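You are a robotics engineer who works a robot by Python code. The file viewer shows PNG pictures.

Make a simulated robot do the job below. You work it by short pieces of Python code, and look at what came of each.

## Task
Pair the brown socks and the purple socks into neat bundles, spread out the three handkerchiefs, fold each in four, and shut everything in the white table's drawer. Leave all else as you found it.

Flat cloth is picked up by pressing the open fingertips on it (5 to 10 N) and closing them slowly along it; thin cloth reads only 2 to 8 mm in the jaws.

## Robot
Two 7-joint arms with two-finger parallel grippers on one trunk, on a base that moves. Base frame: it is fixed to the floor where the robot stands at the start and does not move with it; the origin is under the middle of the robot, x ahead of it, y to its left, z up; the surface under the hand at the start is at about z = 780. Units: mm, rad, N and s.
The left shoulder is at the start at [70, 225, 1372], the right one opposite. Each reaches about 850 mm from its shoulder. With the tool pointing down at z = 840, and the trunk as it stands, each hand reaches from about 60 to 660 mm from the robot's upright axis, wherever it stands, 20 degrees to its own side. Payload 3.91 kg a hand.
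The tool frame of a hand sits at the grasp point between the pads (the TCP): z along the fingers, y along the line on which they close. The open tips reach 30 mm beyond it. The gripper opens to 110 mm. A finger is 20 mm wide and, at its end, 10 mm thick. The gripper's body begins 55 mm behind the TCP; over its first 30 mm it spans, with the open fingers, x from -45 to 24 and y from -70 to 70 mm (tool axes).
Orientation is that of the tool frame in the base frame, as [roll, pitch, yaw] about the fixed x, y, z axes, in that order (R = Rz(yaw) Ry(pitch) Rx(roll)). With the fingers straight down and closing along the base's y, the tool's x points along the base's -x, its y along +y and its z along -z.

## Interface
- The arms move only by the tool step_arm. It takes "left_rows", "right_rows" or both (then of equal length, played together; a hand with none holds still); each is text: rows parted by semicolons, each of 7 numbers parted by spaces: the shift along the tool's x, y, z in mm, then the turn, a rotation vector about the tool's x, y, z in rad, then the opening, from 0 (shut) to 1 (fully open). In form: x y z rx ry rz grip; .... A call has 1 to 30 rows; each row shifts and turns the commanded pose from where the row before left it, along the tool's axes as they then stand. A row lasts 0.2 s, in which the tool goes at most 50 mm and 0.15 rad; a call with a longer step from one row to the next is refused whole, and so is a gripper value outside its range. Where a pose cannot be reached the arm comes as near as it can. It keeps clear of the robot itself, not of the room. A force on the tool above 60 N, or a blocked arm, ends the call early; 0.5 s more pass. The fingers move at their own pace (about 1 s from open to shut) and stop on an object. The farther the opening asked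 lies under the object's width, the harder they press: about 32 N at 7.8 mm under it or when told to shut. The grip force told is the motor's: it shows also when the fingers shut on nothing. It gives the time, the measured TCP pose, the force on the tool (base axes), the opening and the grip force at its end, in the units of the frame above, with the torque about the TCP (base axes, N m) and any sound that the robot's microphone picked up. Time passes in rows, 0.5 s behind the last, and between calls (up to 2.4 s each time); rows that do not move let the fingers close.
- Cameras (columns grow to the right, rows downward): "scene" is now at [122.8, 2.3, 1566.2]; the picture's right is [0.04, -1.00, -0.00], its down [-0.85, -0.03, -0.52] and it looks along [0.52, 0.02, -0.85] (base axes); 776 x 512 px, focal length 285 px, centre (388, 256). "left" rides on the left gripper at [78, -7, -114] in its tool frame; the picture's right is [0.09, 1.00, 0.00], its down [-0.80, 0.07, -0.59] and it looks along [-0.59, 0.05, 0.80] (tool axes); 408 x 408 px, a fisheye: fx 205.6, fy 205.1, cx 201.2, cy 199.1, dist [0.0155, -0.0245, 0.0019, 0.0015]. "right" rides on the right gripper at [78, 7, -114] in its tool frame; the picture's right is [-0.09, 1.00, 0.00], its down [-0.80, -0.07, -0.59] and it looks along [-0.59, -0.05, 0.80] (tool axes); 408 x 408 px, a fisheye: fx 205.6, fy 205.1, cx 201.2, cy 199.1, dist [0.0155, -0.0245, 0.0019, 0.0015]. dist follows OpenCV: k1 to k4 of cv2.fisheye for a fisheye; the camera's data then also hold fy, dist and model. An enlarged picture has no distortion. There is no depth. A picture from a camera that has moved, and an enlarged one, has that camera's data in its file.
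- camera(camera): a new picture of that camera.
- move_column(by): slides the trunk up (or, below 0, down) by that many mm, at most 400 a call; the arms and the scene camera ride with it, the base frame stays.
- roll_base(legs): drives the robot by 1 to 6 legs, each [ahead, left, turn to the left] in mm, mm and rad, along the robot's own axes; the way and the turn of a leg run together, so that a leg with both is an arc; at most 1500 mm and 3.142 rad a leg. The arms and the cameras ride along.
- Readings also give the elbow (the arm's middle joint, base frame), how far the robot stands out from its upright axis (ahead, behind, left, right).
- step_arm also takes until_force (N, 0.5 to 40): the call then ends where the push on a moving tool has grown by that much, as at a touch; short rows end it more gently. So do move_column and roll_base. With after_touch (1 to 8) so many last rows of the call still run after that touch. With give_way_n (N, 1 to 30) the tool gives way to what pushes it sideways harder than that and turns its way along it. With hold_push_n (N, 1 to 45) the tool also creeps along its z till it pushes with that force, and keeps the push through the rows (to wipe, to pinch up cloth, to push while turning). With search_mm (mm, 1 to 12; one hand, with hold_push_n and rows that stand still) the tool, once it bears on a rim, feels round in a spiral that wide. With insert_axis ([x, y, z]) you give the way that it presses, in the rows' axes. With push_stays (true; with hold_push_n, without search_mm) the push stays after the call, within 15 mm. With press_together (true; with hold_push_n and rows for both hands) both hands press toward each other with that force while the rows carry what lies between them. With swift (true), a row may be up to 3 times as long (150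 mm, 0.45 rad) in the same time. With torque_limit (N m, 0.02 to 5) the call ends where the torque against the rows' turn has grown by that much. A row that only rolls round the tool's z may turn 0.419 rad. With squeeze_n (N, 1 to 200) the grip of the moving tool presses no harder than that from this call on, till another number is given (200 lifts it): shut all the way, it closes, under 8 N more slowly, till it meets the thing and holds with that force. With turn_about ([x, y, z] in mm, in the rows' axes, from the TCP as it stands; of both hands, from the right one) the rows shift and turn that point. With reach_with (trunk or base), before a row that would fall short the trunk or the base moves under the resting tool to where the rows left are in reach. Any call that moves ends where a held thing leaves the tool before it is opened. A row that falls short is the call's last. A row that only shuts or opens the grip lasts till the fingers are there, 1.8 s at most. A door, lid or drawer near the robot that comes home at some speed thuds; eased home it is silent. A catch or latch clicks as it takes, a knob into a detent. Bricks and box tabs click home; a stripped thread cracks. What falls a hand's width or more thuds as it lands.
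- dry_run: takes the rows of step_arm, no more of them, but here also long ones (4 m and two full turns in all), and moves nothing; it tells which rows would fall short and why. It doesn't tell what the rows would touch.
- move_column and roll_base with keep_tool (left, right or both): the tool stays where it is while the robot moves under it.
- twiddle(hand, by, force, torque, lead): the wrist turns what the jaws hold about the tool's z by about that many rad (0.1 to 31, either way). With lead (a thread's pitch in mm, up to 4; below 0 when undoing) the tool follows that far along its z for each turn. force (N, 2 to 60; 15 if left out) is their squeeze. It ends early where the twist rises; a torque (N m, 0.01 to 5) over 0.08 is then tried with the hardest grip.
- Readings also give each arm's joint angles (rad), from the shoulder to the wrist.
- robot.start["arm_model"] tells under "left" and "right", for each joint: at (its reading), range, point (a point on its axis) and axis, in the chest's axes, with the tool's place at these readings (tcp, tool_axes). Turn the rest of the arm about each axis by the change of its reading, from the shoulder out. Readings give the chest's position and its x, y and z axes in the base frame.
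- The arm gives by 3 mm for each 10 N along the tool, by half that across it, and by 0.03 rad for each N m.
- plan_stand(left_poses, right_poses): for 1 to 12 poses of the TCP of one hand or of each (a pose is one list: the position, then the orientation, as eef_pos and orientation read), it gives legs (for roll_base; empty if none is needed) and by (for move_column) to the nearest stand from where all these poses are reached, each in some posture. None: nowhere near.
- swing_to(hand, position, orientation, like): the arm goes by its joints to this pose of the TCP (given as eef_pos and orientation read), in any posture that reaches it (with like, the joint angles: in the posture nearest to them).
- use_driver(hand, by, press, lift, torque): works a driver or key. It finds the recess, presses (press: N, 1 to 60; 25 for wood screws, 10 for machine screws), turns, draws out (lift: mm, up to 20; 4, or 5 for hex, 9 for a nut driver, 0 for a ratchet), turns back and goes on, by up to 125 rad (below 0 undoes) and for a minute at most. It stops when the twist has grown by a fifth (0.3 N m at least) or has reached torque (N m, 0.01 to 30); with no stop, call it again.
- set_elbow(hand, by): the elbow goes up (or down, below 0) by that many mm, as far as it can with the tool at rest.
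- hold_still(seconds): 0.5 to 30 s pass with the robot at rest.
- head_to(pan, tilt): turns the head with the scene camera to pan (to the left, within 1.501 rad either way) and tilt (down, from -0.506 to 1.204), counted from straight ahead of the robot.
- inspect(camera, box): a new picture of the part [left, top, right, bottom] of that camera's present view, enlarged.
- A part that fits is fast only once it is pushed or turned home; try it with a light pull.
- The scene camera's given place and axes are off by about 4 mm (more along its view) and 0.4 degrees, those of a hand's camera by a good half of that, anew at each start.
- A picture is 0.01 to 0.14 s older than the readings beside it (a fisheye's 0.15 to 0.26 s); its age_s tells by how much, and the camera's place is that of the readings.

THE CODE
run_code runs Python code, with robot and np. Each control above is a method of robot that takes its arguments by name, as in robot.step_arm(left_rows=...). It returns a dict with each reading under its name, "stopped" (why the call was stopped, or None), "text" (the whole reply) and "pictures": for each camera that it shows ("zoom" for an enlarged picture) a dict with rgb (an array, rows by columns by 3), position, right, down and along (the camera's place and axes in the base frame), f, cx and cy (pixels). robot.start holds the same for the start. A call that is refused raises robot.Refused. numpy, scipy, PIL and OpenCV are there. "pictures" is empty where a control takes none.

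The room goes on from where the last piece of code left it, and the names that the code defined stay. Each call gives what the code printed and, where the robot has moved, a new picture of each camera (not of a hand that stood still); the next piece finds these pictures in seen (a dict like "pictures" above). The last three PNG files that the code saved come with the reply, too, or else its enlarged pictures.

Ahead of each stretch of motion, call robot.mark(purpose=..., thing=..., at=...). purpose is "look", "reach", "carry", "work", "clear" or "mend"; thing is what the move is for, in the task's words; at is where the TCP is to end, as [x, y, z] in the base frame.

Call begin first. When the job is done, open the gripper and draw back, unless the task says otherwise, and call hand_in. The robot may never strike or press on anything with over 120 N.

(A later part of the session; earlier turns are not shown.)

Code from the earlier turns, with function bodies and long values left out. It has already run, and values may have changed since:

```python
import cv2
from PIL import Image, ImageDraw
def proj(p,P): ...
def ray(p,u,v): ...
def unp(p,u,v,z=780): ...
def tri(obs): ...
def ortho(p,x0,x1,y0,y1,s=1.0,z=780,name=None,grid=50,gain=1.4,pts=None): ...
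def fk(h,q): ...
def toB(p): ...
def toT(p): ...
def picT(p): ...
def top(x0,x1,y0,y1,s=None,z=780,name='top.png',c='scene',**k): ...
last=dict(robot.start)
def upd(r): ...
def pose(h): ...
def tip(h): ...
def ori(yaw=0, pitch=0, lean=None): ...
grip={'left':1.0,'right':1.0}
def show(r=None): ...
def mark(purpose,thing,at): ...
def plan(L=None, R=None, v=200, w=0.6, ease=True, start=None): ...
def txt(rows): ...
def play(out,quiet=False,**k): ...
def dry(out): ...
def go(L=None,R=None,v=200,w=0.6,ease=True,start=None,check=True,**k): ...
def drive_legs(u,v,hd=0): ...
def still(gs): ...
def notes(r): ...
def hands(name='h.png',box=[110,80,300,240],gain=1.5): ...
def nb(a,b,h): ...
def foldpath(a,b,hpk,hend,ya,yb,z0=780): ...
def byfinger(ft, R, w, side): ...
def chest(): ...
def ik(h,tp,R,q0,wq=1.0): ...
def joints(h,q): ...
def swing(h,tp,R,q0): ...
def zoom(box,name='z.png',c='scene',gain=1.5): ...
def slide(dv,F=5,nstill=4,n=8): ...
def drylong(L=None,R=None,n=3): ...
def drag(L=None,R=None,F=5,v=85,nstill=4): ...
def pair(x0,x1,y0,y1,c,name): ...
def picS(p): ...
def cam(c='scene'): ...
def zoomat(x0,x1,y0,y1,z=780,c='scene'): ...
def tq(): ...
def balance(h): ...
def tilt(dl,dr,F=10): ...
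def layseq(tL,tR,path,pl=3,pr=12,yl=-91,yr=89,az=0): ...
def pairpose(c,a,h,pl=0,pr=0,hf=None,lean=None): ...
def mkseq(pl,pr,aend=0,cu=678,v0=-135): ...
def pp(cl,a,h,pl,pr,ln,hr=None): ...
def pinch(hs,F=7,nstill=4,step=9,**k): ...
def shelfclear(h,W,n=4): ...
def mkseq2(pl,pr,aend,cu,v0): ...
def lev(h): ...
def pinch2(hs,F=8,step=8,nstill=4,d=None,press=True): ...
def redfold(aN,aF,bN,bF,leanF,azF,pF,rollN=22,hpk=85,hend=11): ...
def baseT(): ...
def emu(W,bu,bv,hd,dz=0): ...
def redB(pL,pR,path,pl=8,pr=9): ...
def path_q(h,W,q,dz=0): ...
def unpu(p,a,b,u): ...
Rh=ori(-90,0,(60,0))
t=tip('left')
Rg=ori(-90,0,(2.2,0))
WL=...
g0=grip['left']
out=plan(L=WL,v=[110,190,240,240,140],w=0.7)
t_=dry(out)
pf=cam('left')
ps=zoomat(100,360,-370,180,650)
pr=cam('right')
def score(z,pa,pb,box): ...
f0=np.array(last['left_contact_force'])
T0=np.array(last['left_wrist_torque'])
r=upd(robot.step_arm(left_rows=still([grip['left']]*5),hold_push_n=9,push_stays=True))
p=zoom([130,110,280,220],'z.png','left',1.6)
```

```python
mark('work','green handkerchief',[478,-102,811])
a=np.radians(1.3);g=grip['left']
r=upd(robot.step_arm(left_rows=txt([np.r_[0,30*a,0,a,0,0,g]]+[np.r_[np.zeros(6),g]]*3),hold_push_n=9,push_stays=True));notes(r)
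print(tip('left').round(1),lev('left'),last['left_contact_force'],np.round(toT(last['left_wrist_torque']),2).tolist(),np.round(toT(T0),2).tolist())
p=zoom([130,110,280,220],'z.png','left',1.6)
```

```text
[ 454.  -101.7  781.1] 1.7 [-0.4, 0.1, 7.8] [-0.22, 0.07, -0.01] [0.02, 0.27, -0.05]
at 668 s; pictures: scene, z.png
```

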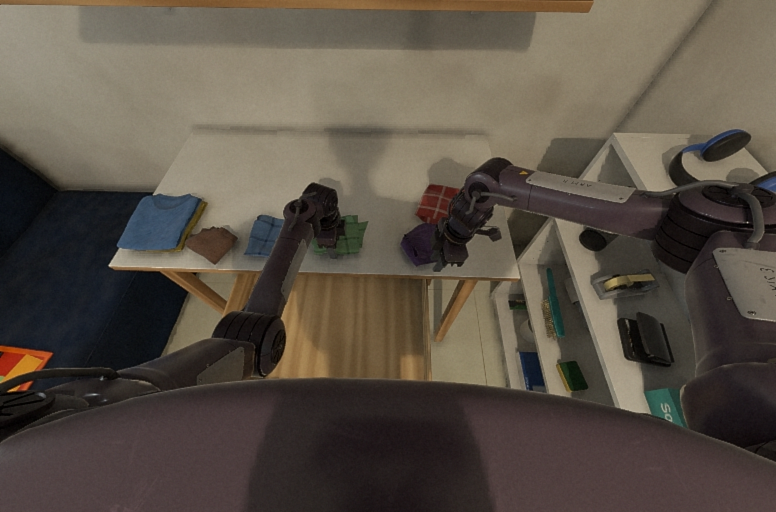

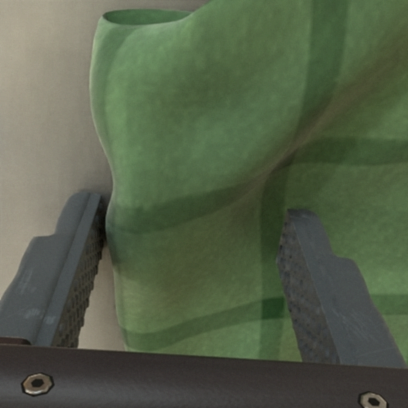

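```python
def looppinch(h,side,F=9,n=7,frac=1.0,**k):
    # side=+1: the tool's +y finger stays where it is
    g=grip[h];w=g*110;gs=np.linspace(g,0,n+1)[1:]
    rr=[np.r_[0,side*frac*(w-6)/2/n,0,0,0,0,x] for x in gs]+[np.zeros(7)]
    r=upd(robot.step_arm(**{h+'_rows':txt(rr)},hold_push_n=F,**k));grip[h]=0.;notes(r)
    print(h,tip(h).round(1),lev(h),last[h+'_grip_width'],last[h+'_finger_force'],last[h+'_contact_force']);return r
r=looppinch('left',+1)
p=zoom([110,60,320,230],'z.png','left',1.6)
p2=zoom([295,205,385,270],'z2.png','scene',1.6)
```

```text
left [ 479.8 -101.5  781.9] 1.41 3.4 31.5 [-2.1, -0.4, 9.9]
at 670 s; pictures: scene, left, z.png, z2.png
```

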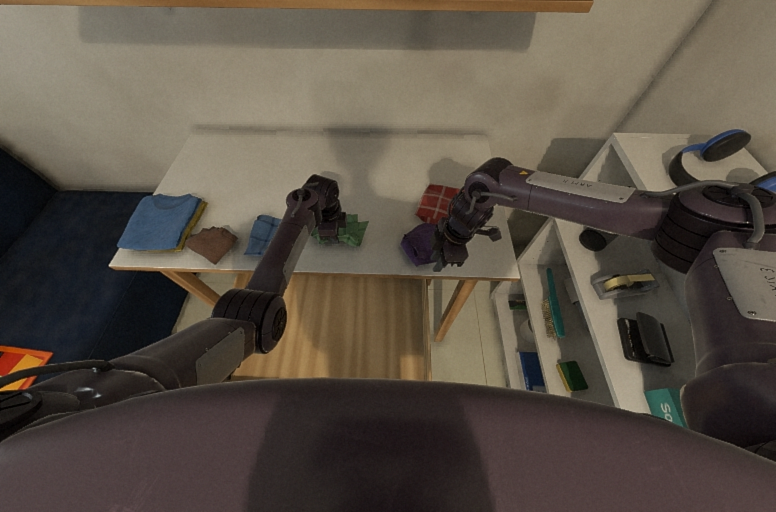

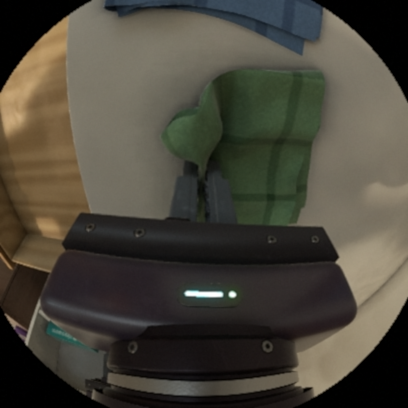

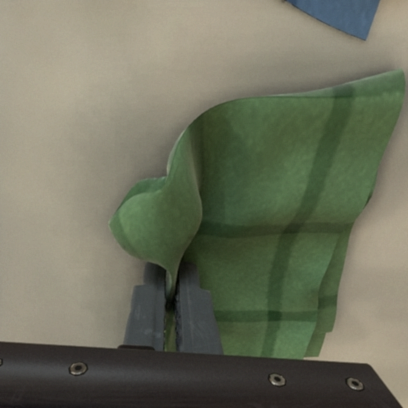

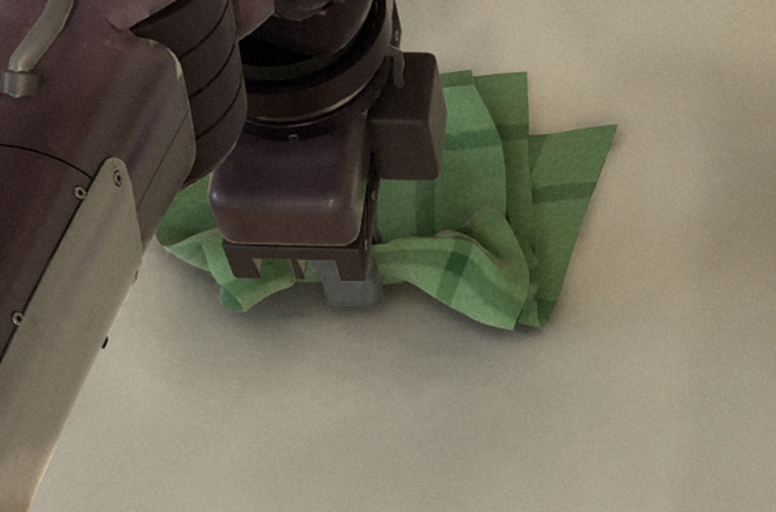

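```python
mark('carry','green handkerchief',[225,-105,690])
r=go(L=[([482,-101.5,838],ori(-90,0,(5,0)),0)],v=90)
print(tip('left').round(1),last['left_grip_width'],last['left_finger_force'])
p=zoom([110,60,320,230],'z.png','left',1.6)
p2=zoom([295,195,385,260],'z2.png','scene',1.6)
p3=zoom([60,170,260,260],'z3.png','right',1.6)
```

```text
[ 480.6 -101.8  833.2] 3.4 31.6
at 672 s; pictures: scene, left, z.png, z2.png, z3.png
```

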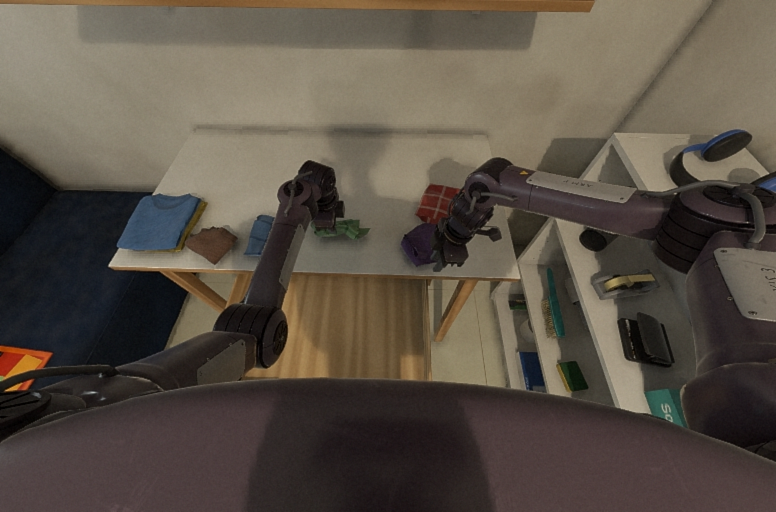

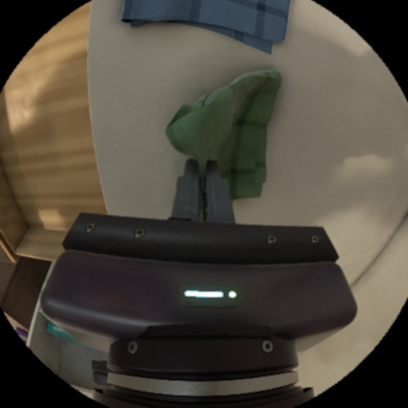

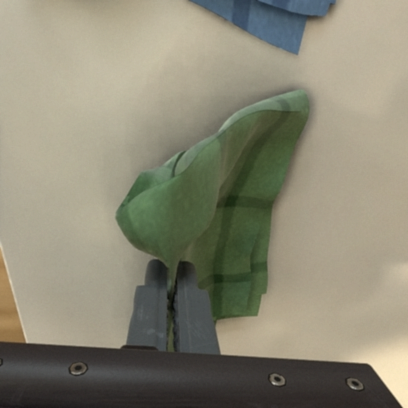

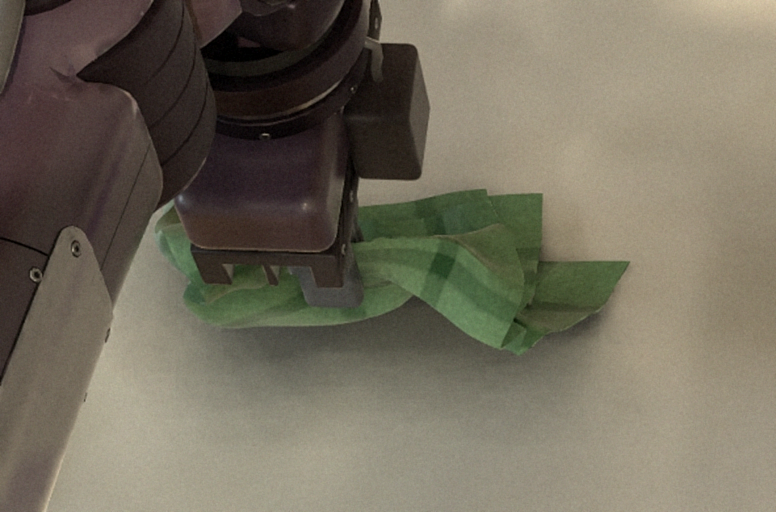

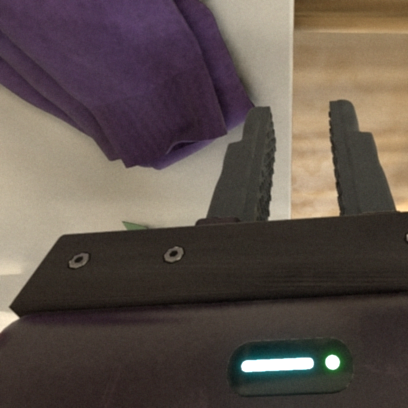

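```python
WL=[([468,-102,885],ori(-90,0,(8,0)),0),([410,-104,918],ori(-90,0,(10,0)),0),([340,-106,905],ori(-90,0,(10,0)),0),([328,-108,812],ori(-90,0,(10,0)),0)]
r=go(L=WL,v=[120,140,130,120])
print(tip('left').round(1),last['left_grip_width'],last['left_finger_force'])
p=zoom([110,60,320,230],'z.png','left',1.6)
p2=zoom([280,240,380,320],'z2.png','scene',1.6)
p3=zoom([130,130,280,230],'z3.png','right',1.6)
```

```text
[ 327.9 -106.8  811. ] 3.4 32.2
at 675 s; pictures: scene, left, z.png, z2.png, z3.png
```

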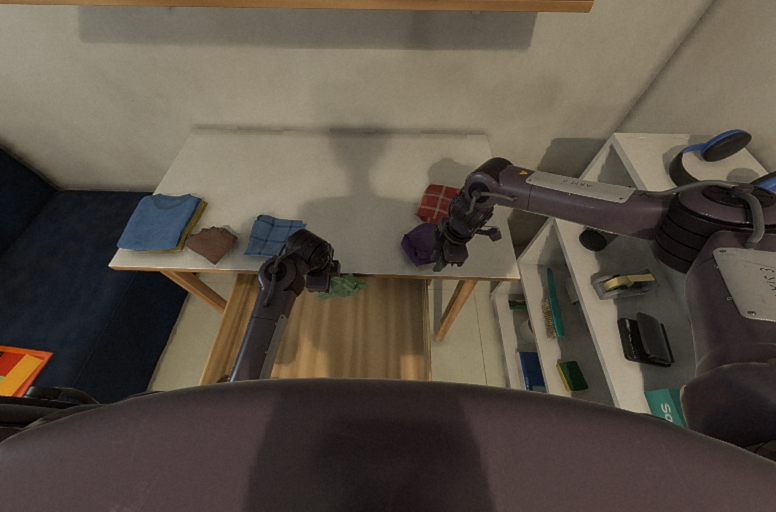

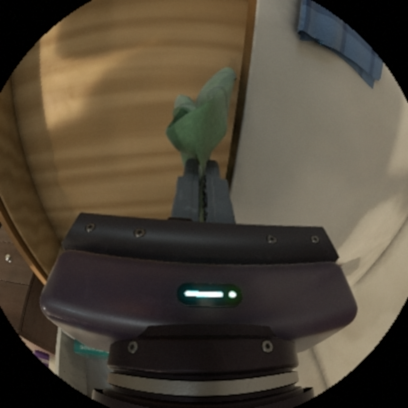

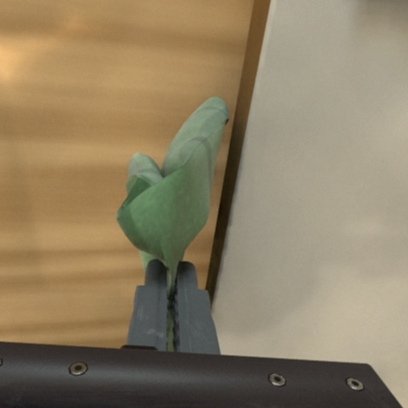

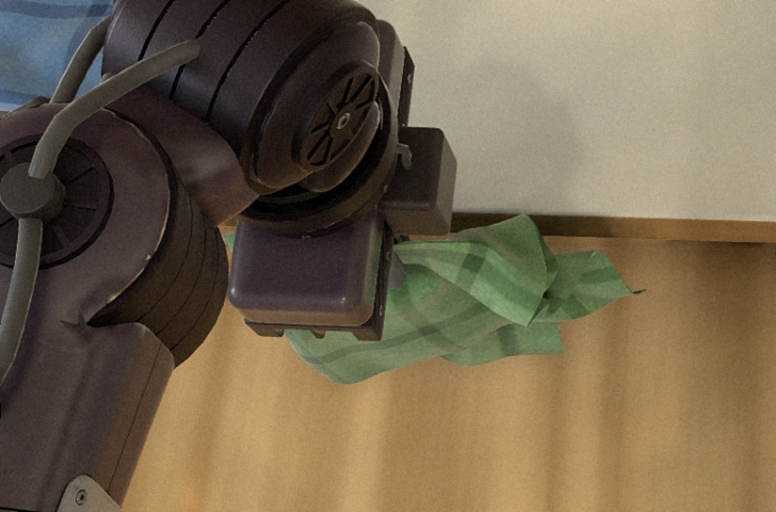

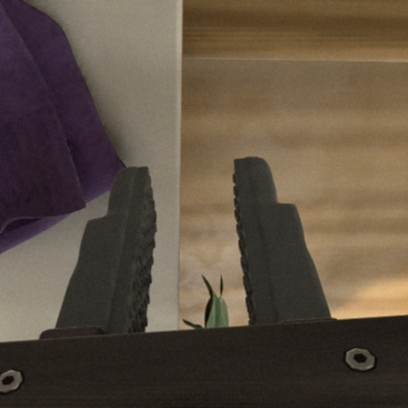

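```python
for a in ((202,275),(222,275),(183,320)):
    for b in ((645,292),(564,354),(600,251)):
        X,e=tri([(p3,*a),(p2,*b)]);print(a,b,X.round(),np.round(e,1).tolist())
X,e=tri([(p,214,98),(p2,228,240)]);print(X.round(),np.round(e,1).tolist())
X,e=tri([(p,138,154),(p2,345,383)]);print(X.round(),np.round(e,1).tolist())
X,e=tri([(p,118,212),(p2,345,383)]);print(X.round(),np.round(e,1).tolist())
print([unpu(p2,*b,330).round() for b in ((564,354),(460,365),(345,383),(645,292))])
```

```text
(202, 275) (645, 292) [ 351. -212.  736.] [[1.6, -1.1], [-1.0, -2.7]]
(202, 275) (564, 354) [ 342. -170.  696.] [[7.6, -5.1], [-5.6, -15.0]]
(202, 275) (600, 251) [ 360. -195.  732.] [[-12.1, 9.4], [9.9, 22.6]]
(222, 275) (645, 292) [ 341. -216.  743.] [[-5.0, 3.8], [4.1, 8.8]]
(222, 275) (564, 354) [ 331. -174.  704.] [[0.9, -0.6], [-0.6, -1.8]]
(222, 275) (600, 251) [ 350. -200.  741.] [[-18.3, 14.8], [16.4, 34.0]]
(183, 320) (645, 292) [ 352. -210.  764.] [[19.4, -12.1], [-9.7, -33.5]]
(183, 320) (564, 354) [ 344. -169.  731.] [[26.2, -15.5], [-13.6, -50.1]]
(183, 320) (600, 251) [ 362. -192.  759.] [[4.5, -3.0], [-2.4, -8.0]]
[352. -27. 770.] [[0.4, 0.4], [-0.1, 0.5]]
[322. -67. 680.] [[0.3, 0.3], [-0.2, 0.5]]
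[298. -88. 751.] [[-7.2, -5.4], [8.0, -10.2]]
[array([ 330., -174.,  705.]), array([ 330., -123.,  688.]), array([330., -61., 660.]), array([ 330., -216.,  777.])]
at 675 s; pictures: none, as the robot has not moved
```

```python
FZ=645
def laynear(v,u0=345,hs=((0,140,8),(9,115,8),(42,85,8),(77,50,5),(102,11,1))):
    return [([u0-o,v,FZ+h],ori(-90,0,(l,0)),0) for o,h,l in hs]
WL=laynear(-108)
mark('carry','green handkerchief',[243,-108,686])
r=go(L=WL,v=[90,90,100,100,90])
print(tip('left').round(1),last['left_grip_width'],last['left_contact_force'])
p=zoom([110,60,320,230],'z.png','left',1.6)
mark('clear','green handkerchief',[215,-108,730])
r=go(L=[([214,-108,FZ+11],ori(-90,0),62)],v=40,ease=False)
p2=zoom([110,60,320,230],'z2.png','left',1.6)
```

```text
[ 243.  -108.8  656.6] 3.4 [1.4, 1.8, 2.9]
at 679 s; pictures: scene, left, z.png, z2.png
```

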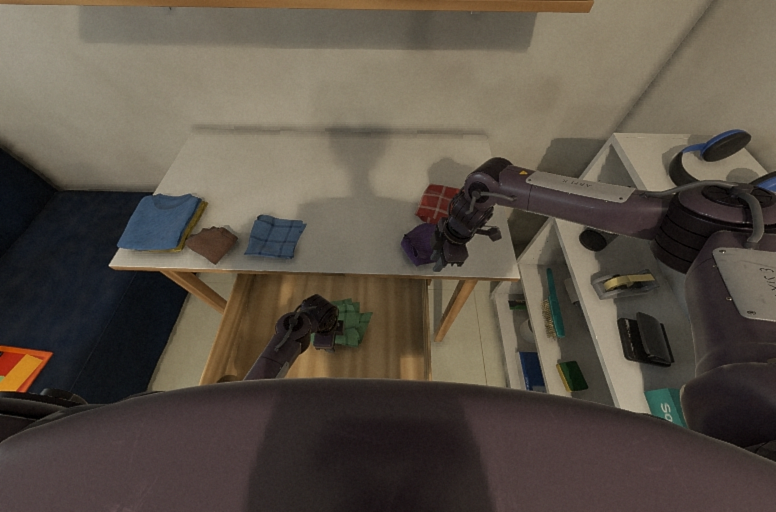

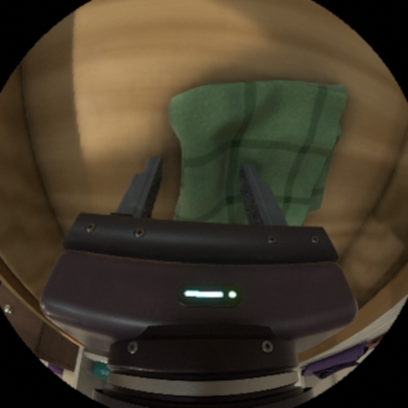

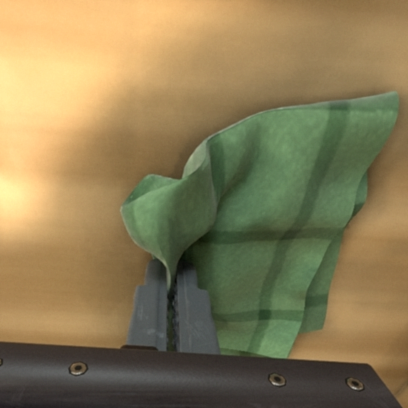

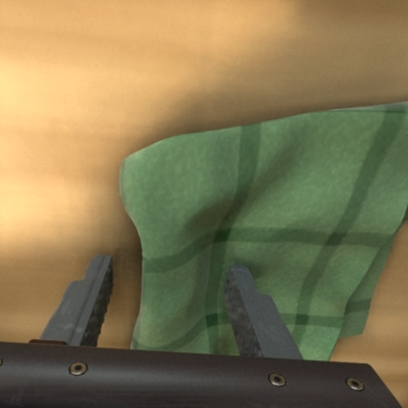

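```python
Rb=ori(-93,0,(1.5,-3))
WL=[([220,-100,715],ori(-90,0),62),([295,5,822],ori(-92,0),60),([400,75,825],Rb,58),([436,90,800],Rb,58)]
t_=drylong(L=WL+[([438,90,781],Rb),([467,88,781],Rb),([460,88,885],ori(-92,0,(8,0)))])
if 'fall short' not in t_:
    mark('reach','blue handkerchief',[436,90,812])
    r=go(L=WL,v=[150,230,220,120])
    p=zoom([90,50,320,240],'z.png','left',1.5)
    ortho(p,370,590,-10,190,4,786,'top.png',grid=20,pts=[[436-29,90],[436+29,90]])
    p2=top(150,400,-250,30,z=650,name='t2.png',grid=20)
```

```text
drylong: every row is in reach
at 683 s; pictures: scene, left, z.png, top.png, t2.png
```

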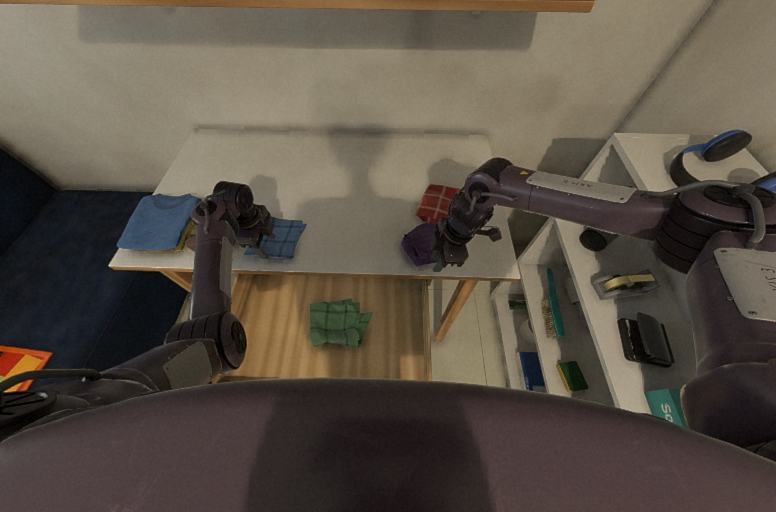

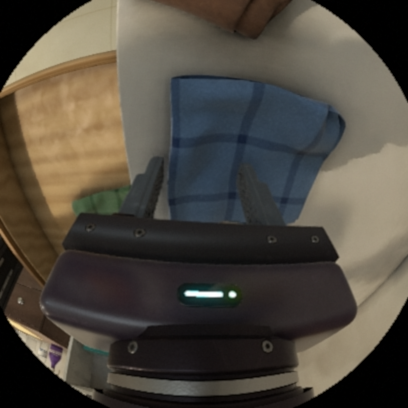

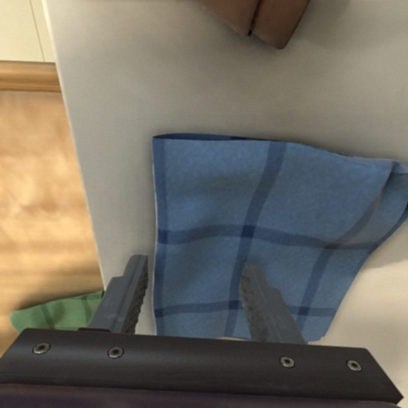

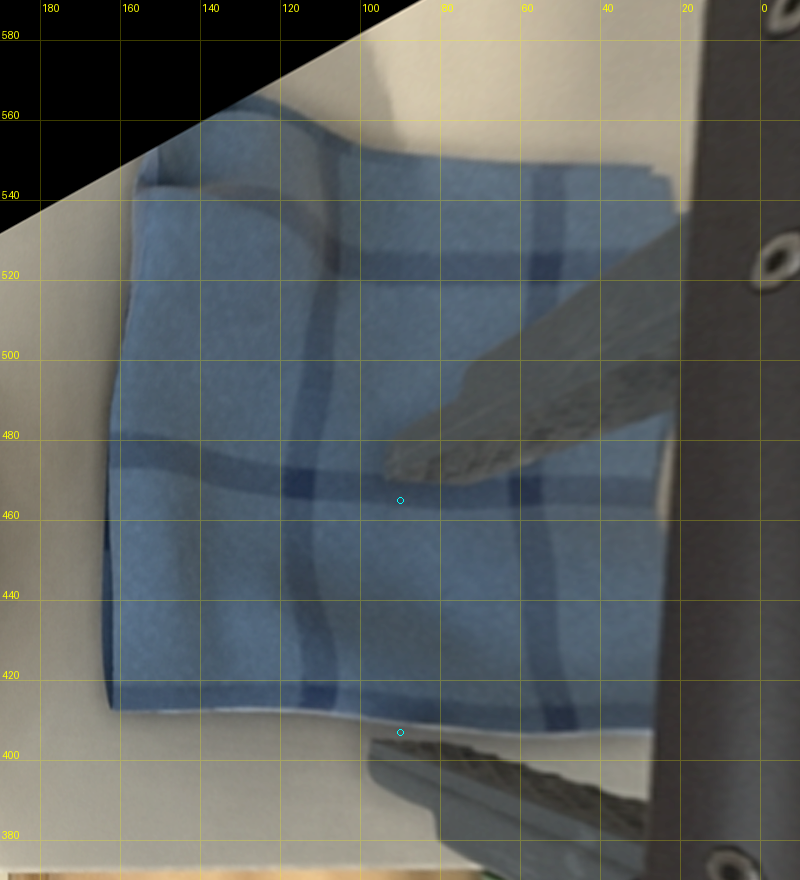

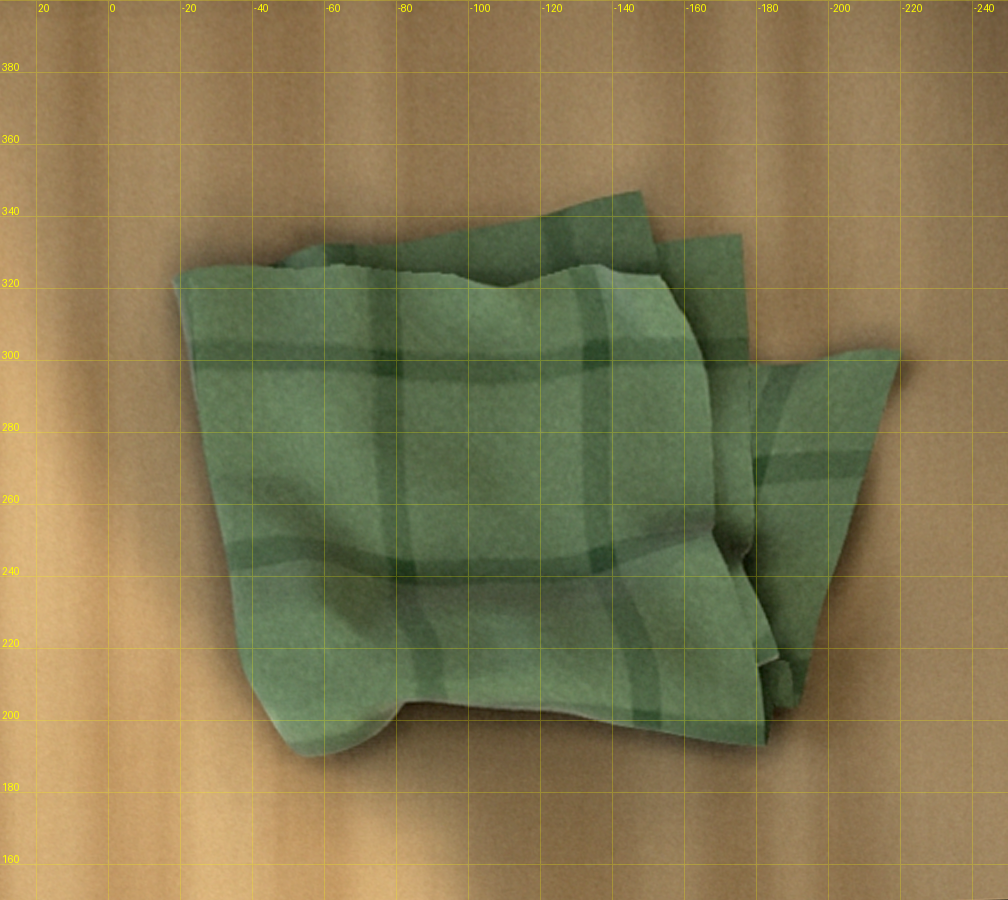

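```python
Rb=ori(-93,0,(1.1,-3))
mark('reach','blue handkerchief',[431,91,811])
r=go(L=[([431,91,787],Rb,54)],v=80)
T0=np.array(last['left_wrist_torque'])
r=upd(robot.step_arm(left_rows=still([grip['left']]*5),hold_push_n=9,push_stays=True));notes(r)
print(tip('left').round(1),lev('left'),last['left_contact_force'],np.round(toT(last['left_wrist_torque']),2).tolist(),np.round(toT(T0),2).tolist())
p=zoom([130,110,280,220],'z.png','left',1.6)
```

```text
[431.5  91.4 781.1] 1.58 [-0.8, 0.1, 9.0] [-0.18, 0.05, 0.05] [0.11, 0.35, 0.04]
at 685 s; pictures: scene, left, z.png
```

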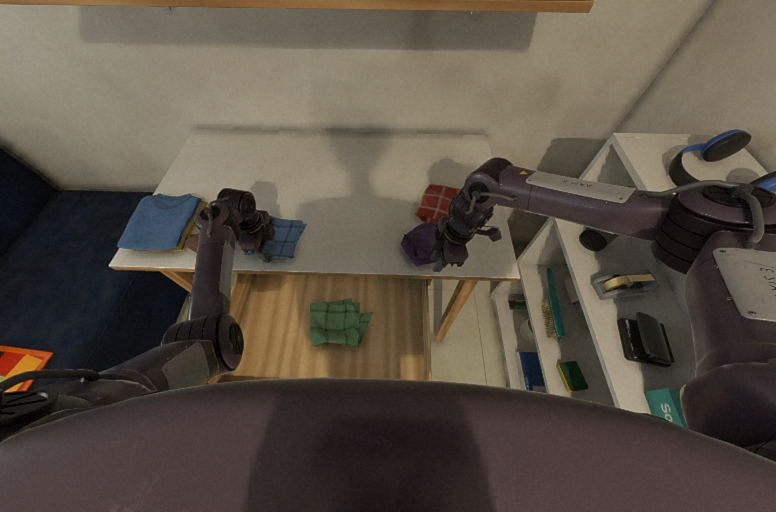

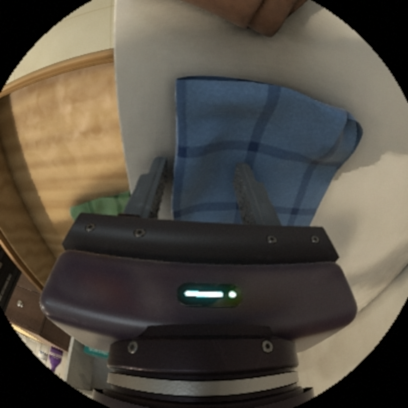

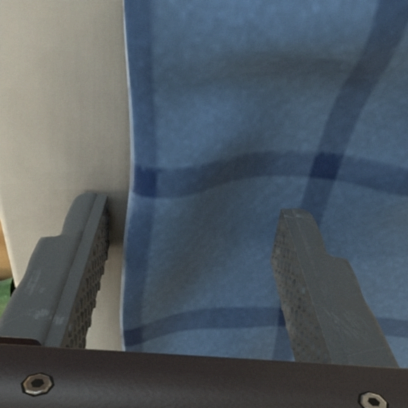

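```python
mark('work','blue handkerchief',[455,90,811])
r=looppinch('left',+1)
p=zoom([110,60,320,230],'z.png','left',1.6)
if last['left_grip_width']>=3.2 and last['left_finger_force']>25:
    mark('carry','blue handkerchief',[240,85,686])
    r=go(L=[([458,90,838],ori(-92,0,(5,0)),0)],v=90)
    print(tip('left').round(1),last['left_grip_width'],last['left_finger_force'])
p=zoom([110,60,320,230],'z2.png','left',1.6)
p2=zoom([225,200,325,270],'z3.png','scene',1.6)
```

```text
left [455.5  90.4 781.8] 1.18 7.4 6.8 [-3.1, -1.2, 9.7]
at 687 s; pictures: scene, left, z.png, z2.png, z3.png
```

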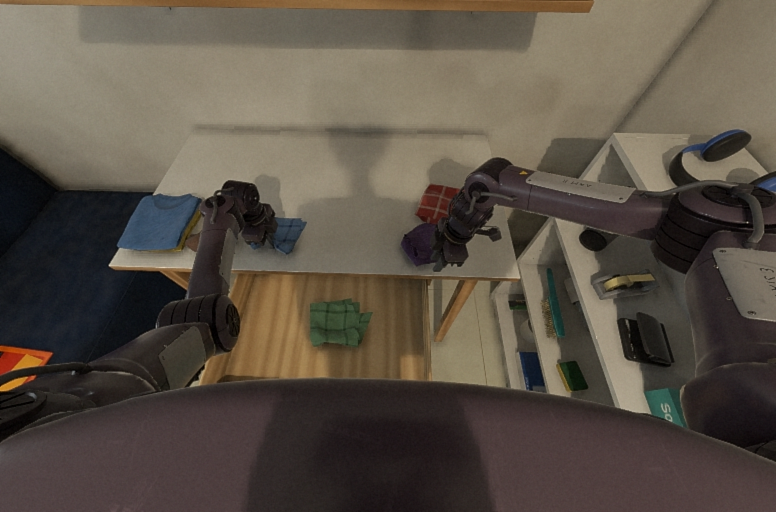

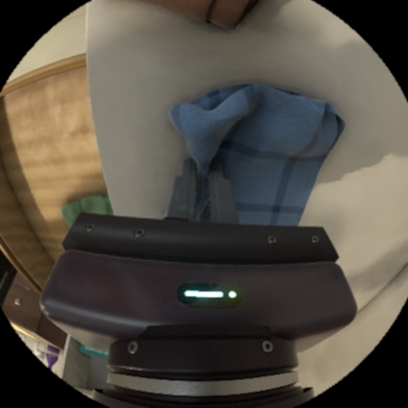

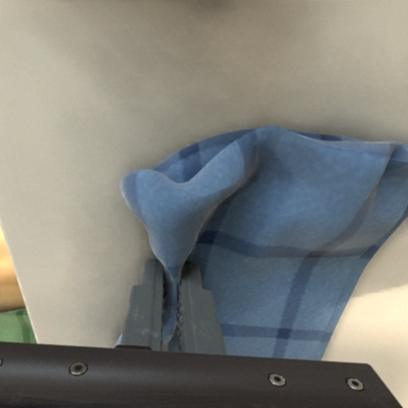

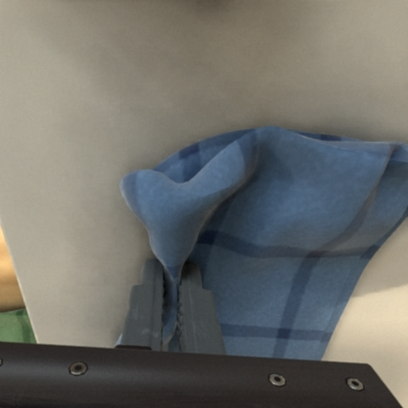

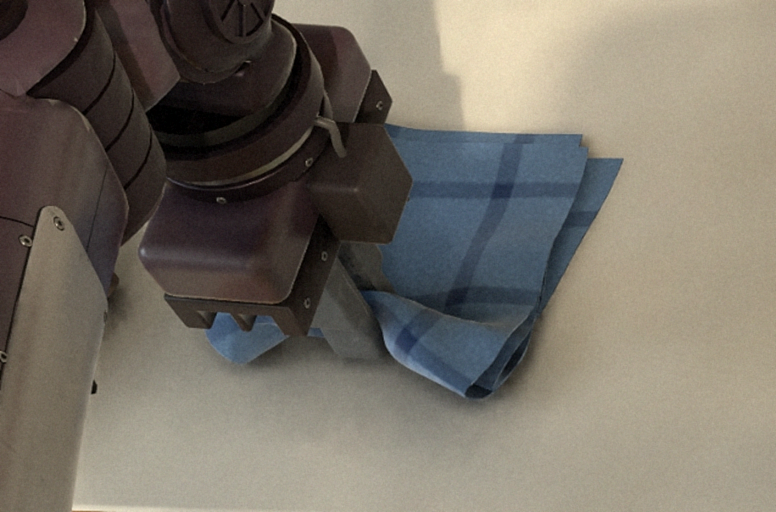

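```python
r=upd(robot.step_arm(left_rows=still([0.,0.]),squeeze_n=29));notes(r)
print(tip('left').round(1),last['left_grip_width'],last['left_finger_force'])
if last['left_grip_width']>=3.0 and last['left_finger_force']>22:
    mark('carry','blue handkerchief',[240,85,686])
    r=go(L=[([458,90,838],ori(-92,0,(5,0)),0)],v=90)
    print(tip('left').round(1),last['left_grip_width'],last['left_finger_force'])
p=zoom([110,60,320,230],'z2.png','left',1.6)
p2=zoom([225,200,325,270],'z3.png','scene',1.6)
```

```text
[455.5  90.3 781.8] 7.4 7.3
at 687 s; pictures: scene, z2.png, z3.png
```

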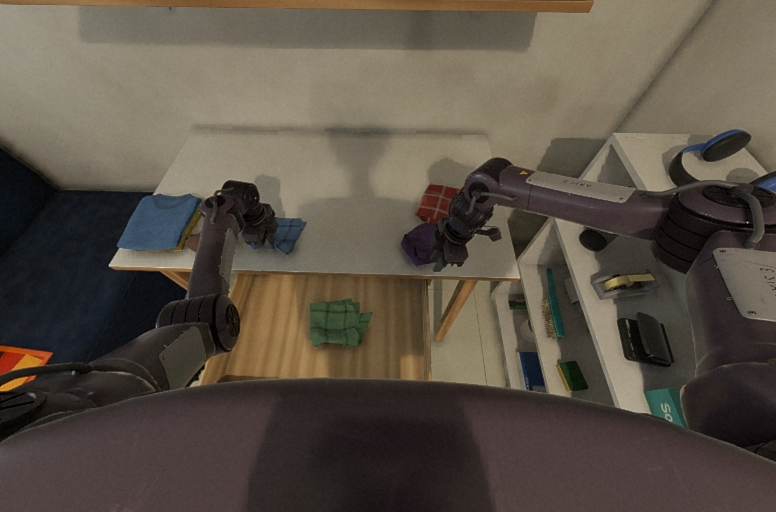

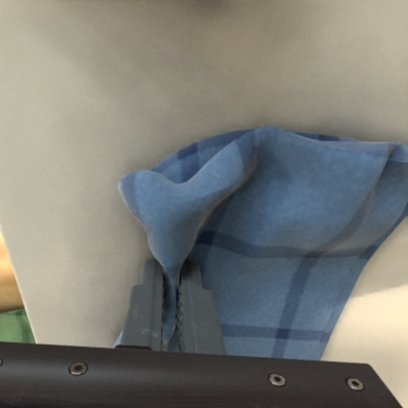

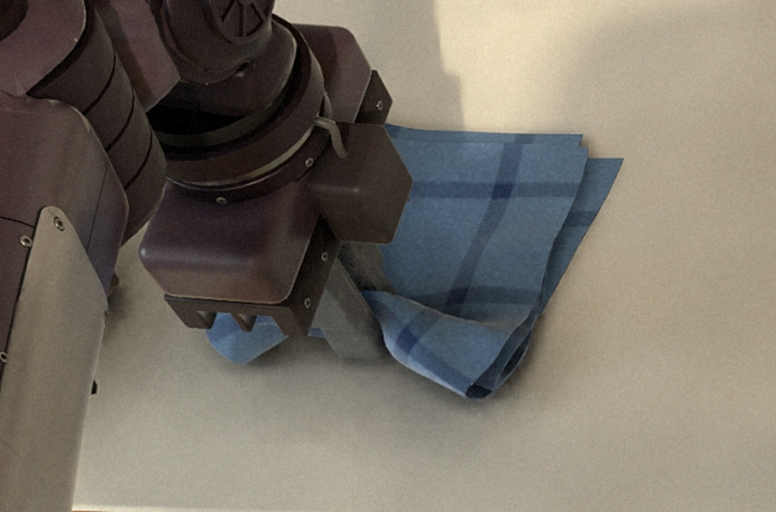

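```python
r=upd(robot.step_arm(left_rows=still([0.]*5),squeeze_n=25));notes(r)
print(tip('left').round(1),last['left_grip_width'],last['left_finger_force'],last['left_contact_force'])
```

```text
[456.1  90.1 781.8] 3.1 31.8 [-1.4, -0.5, 9.2]
at 688 s; pictures: scene, left
```

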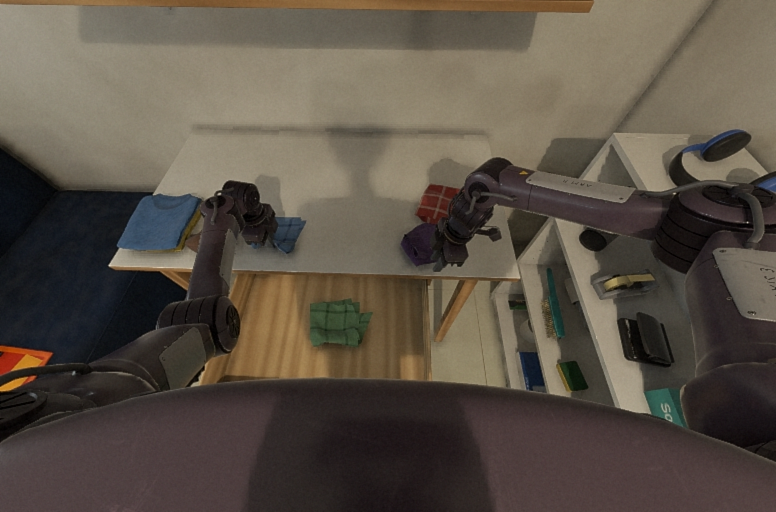

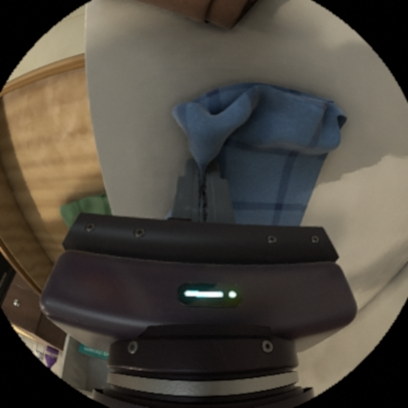

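```python
mark('carry','blue handkerchief',[240,85,686])
pb0=zoom([225,200,325,270],'z.png','scene',1.6)
r=go(L=[([458,90,840],ori(-92,0,(5,0)),0)],v=90)
print(tip('left').round(1),last['left_grip_width'],last['left_finger_force'])
p=zoom([110,60,320,230],'z2.png','left',1.6)
p2=zoom([225,200,325,270],'z3.png','scene',1.6)
```

```text
[457.   90.  834.3] 2.8 31.6
at 690 s; pictures: scene, left, z.png, z2.png, z3.png
```

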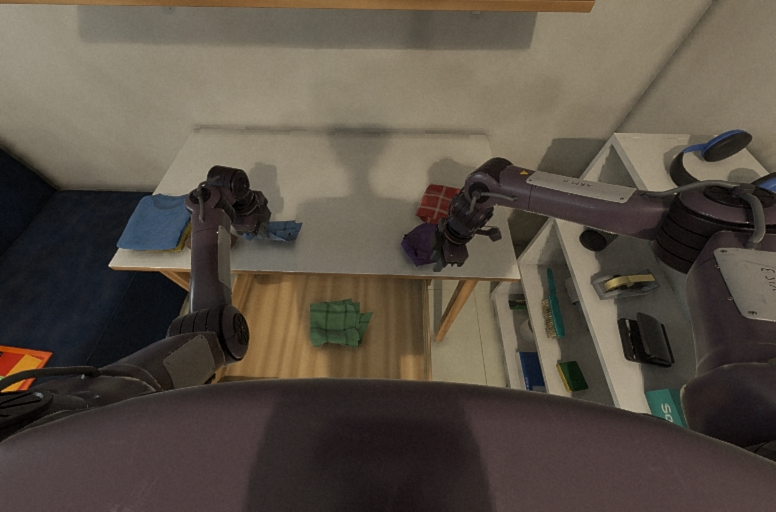

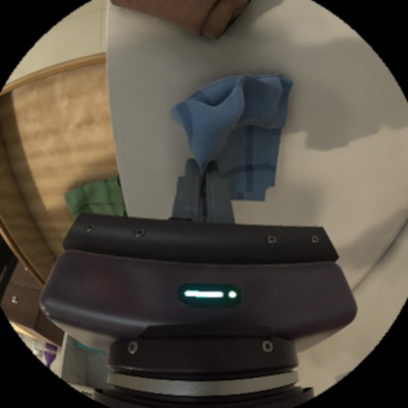

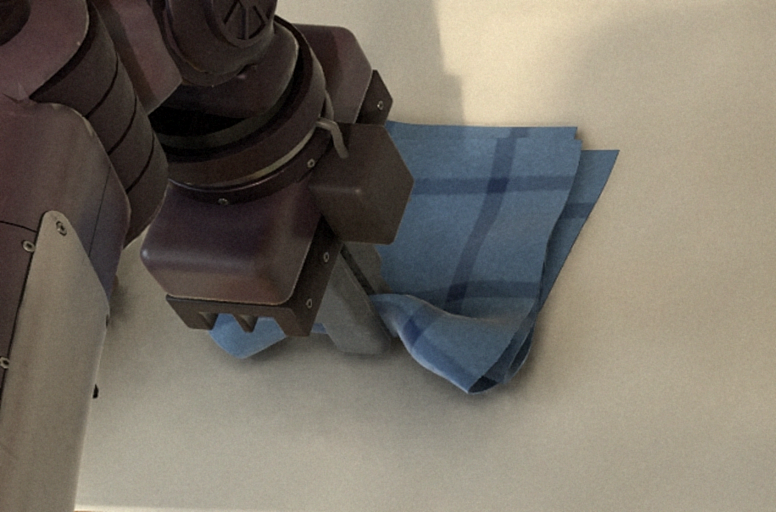

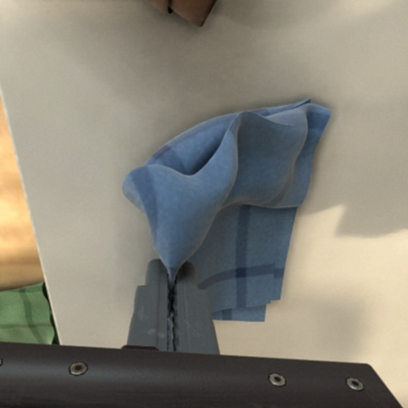

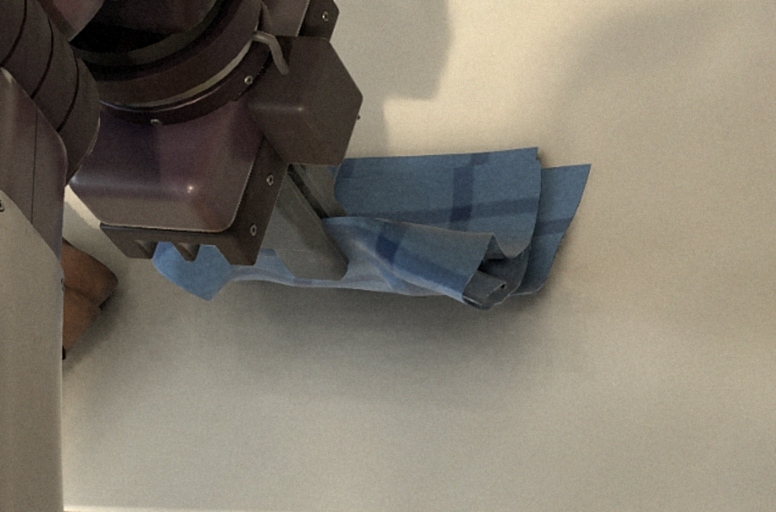

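```python
r=go(L=[([445,89,882],ori(-92,0,(8,0)),0)],v=90)
print(tip('left').round(1),last['left_grip_width'],last['left_finger_force'])
p=zoom([110,60,320,230],'z2.png','left',1.6)
p2=zoom([215,195,315,265],'z3.png','scene',1.6)
```

```text
[444.7  89.5 882.7] 2.8 31.9
at 691 s; pictures: scene, left, z2.png, z3.png
```

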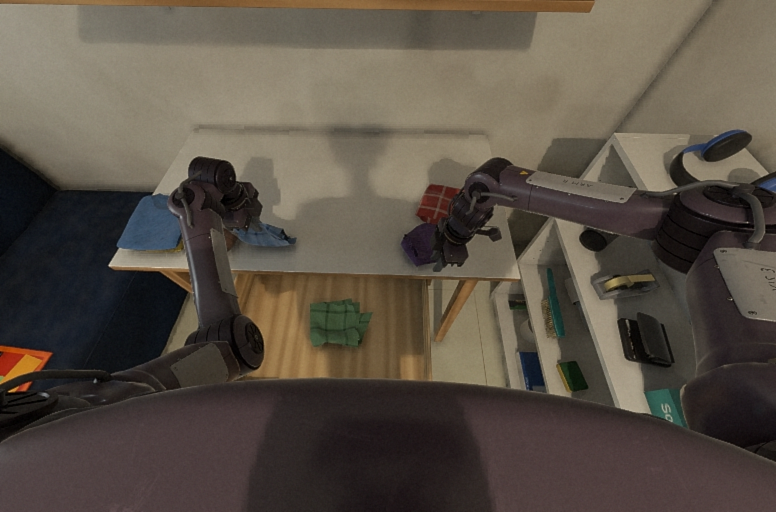

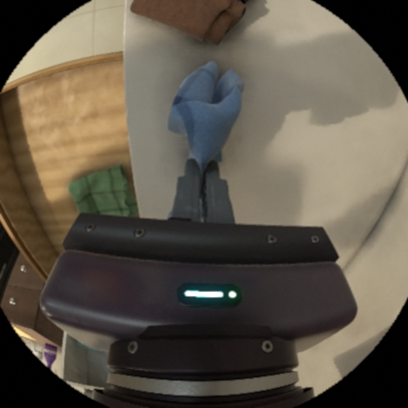

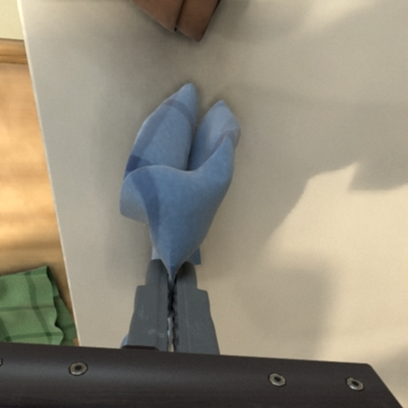

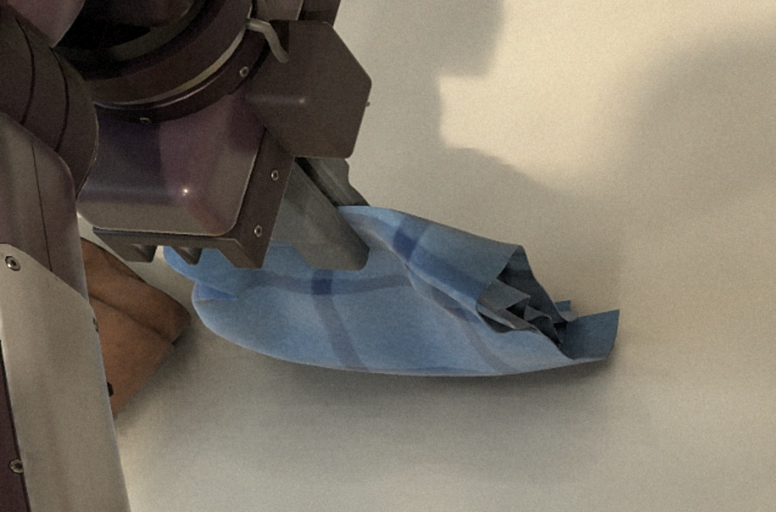

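```python
WL=[([405,89,922],ori(-91,0,(10,0)),0),([345,90,912],ori(-90,0,(10,0)),0),([333,90,835],ori(-90,0,(9,0)),0)]+laynear(90,345,((0,146,8),(9,120,8),(44,88,8),(81,52,5),(108,11,1)))
r=go(L=WL,v=[130,130,120,90,90,100,100,90])
print(tip('left').round(1),last['left_grip_width'],last['left_contact_force'])
p=zoom([110,60,320,230],'z.png','left',1.6)
mark('clear','blue handkerchief',[211,90,730])
r=go(L=[([210,90,FZ+11],ori(-90,0),58)],v=40,ease=False,squeeze_n=200)
p2=zoom([110,40,340,230],'z2.png','left',1.6)
```

```text
[237.   90.5 655.6] 2.8 [1.3, -1.3, 1.1]
at 697 s; pictures: scene, left, z.png, z2.png
```

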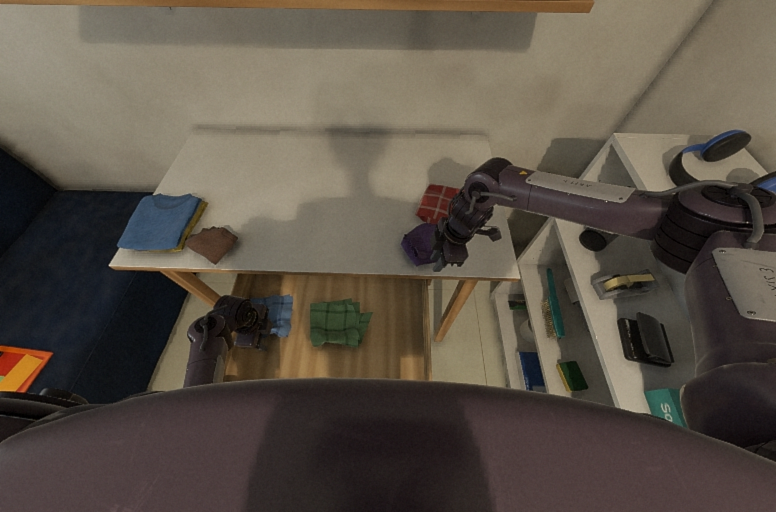

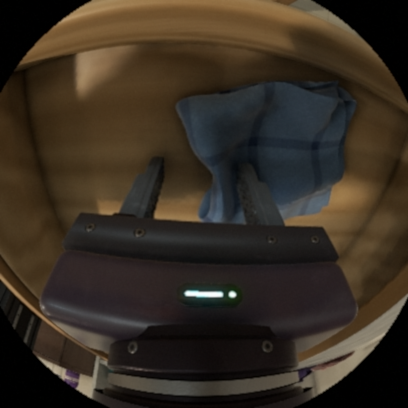

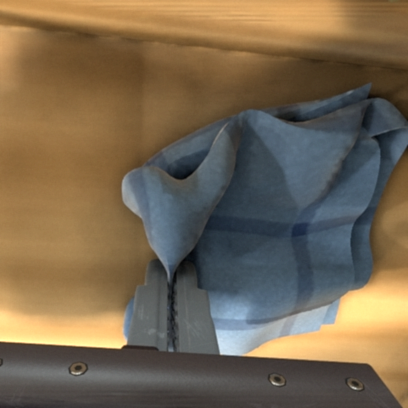

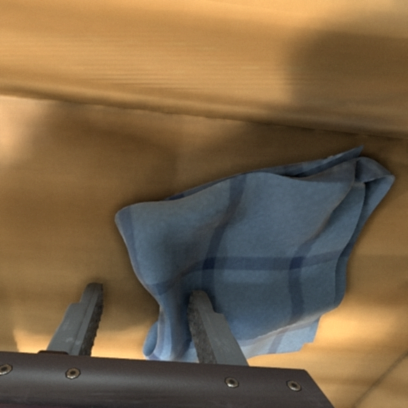

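```python
p=zoom([140,110,290,230],'z.png','left',2.0)
p2=zoom([235,285,315,350],'z2.png','scene',1.5)
pf=cam('left');ortho(pf,150,400,-20,200,4,652,'top.png',grid=20,gain=2.0)
print(tip('left'))
```

```text
[209.6  88.8 656.4]
at 697 s; pictures: z.png, z2.png, top.png
```

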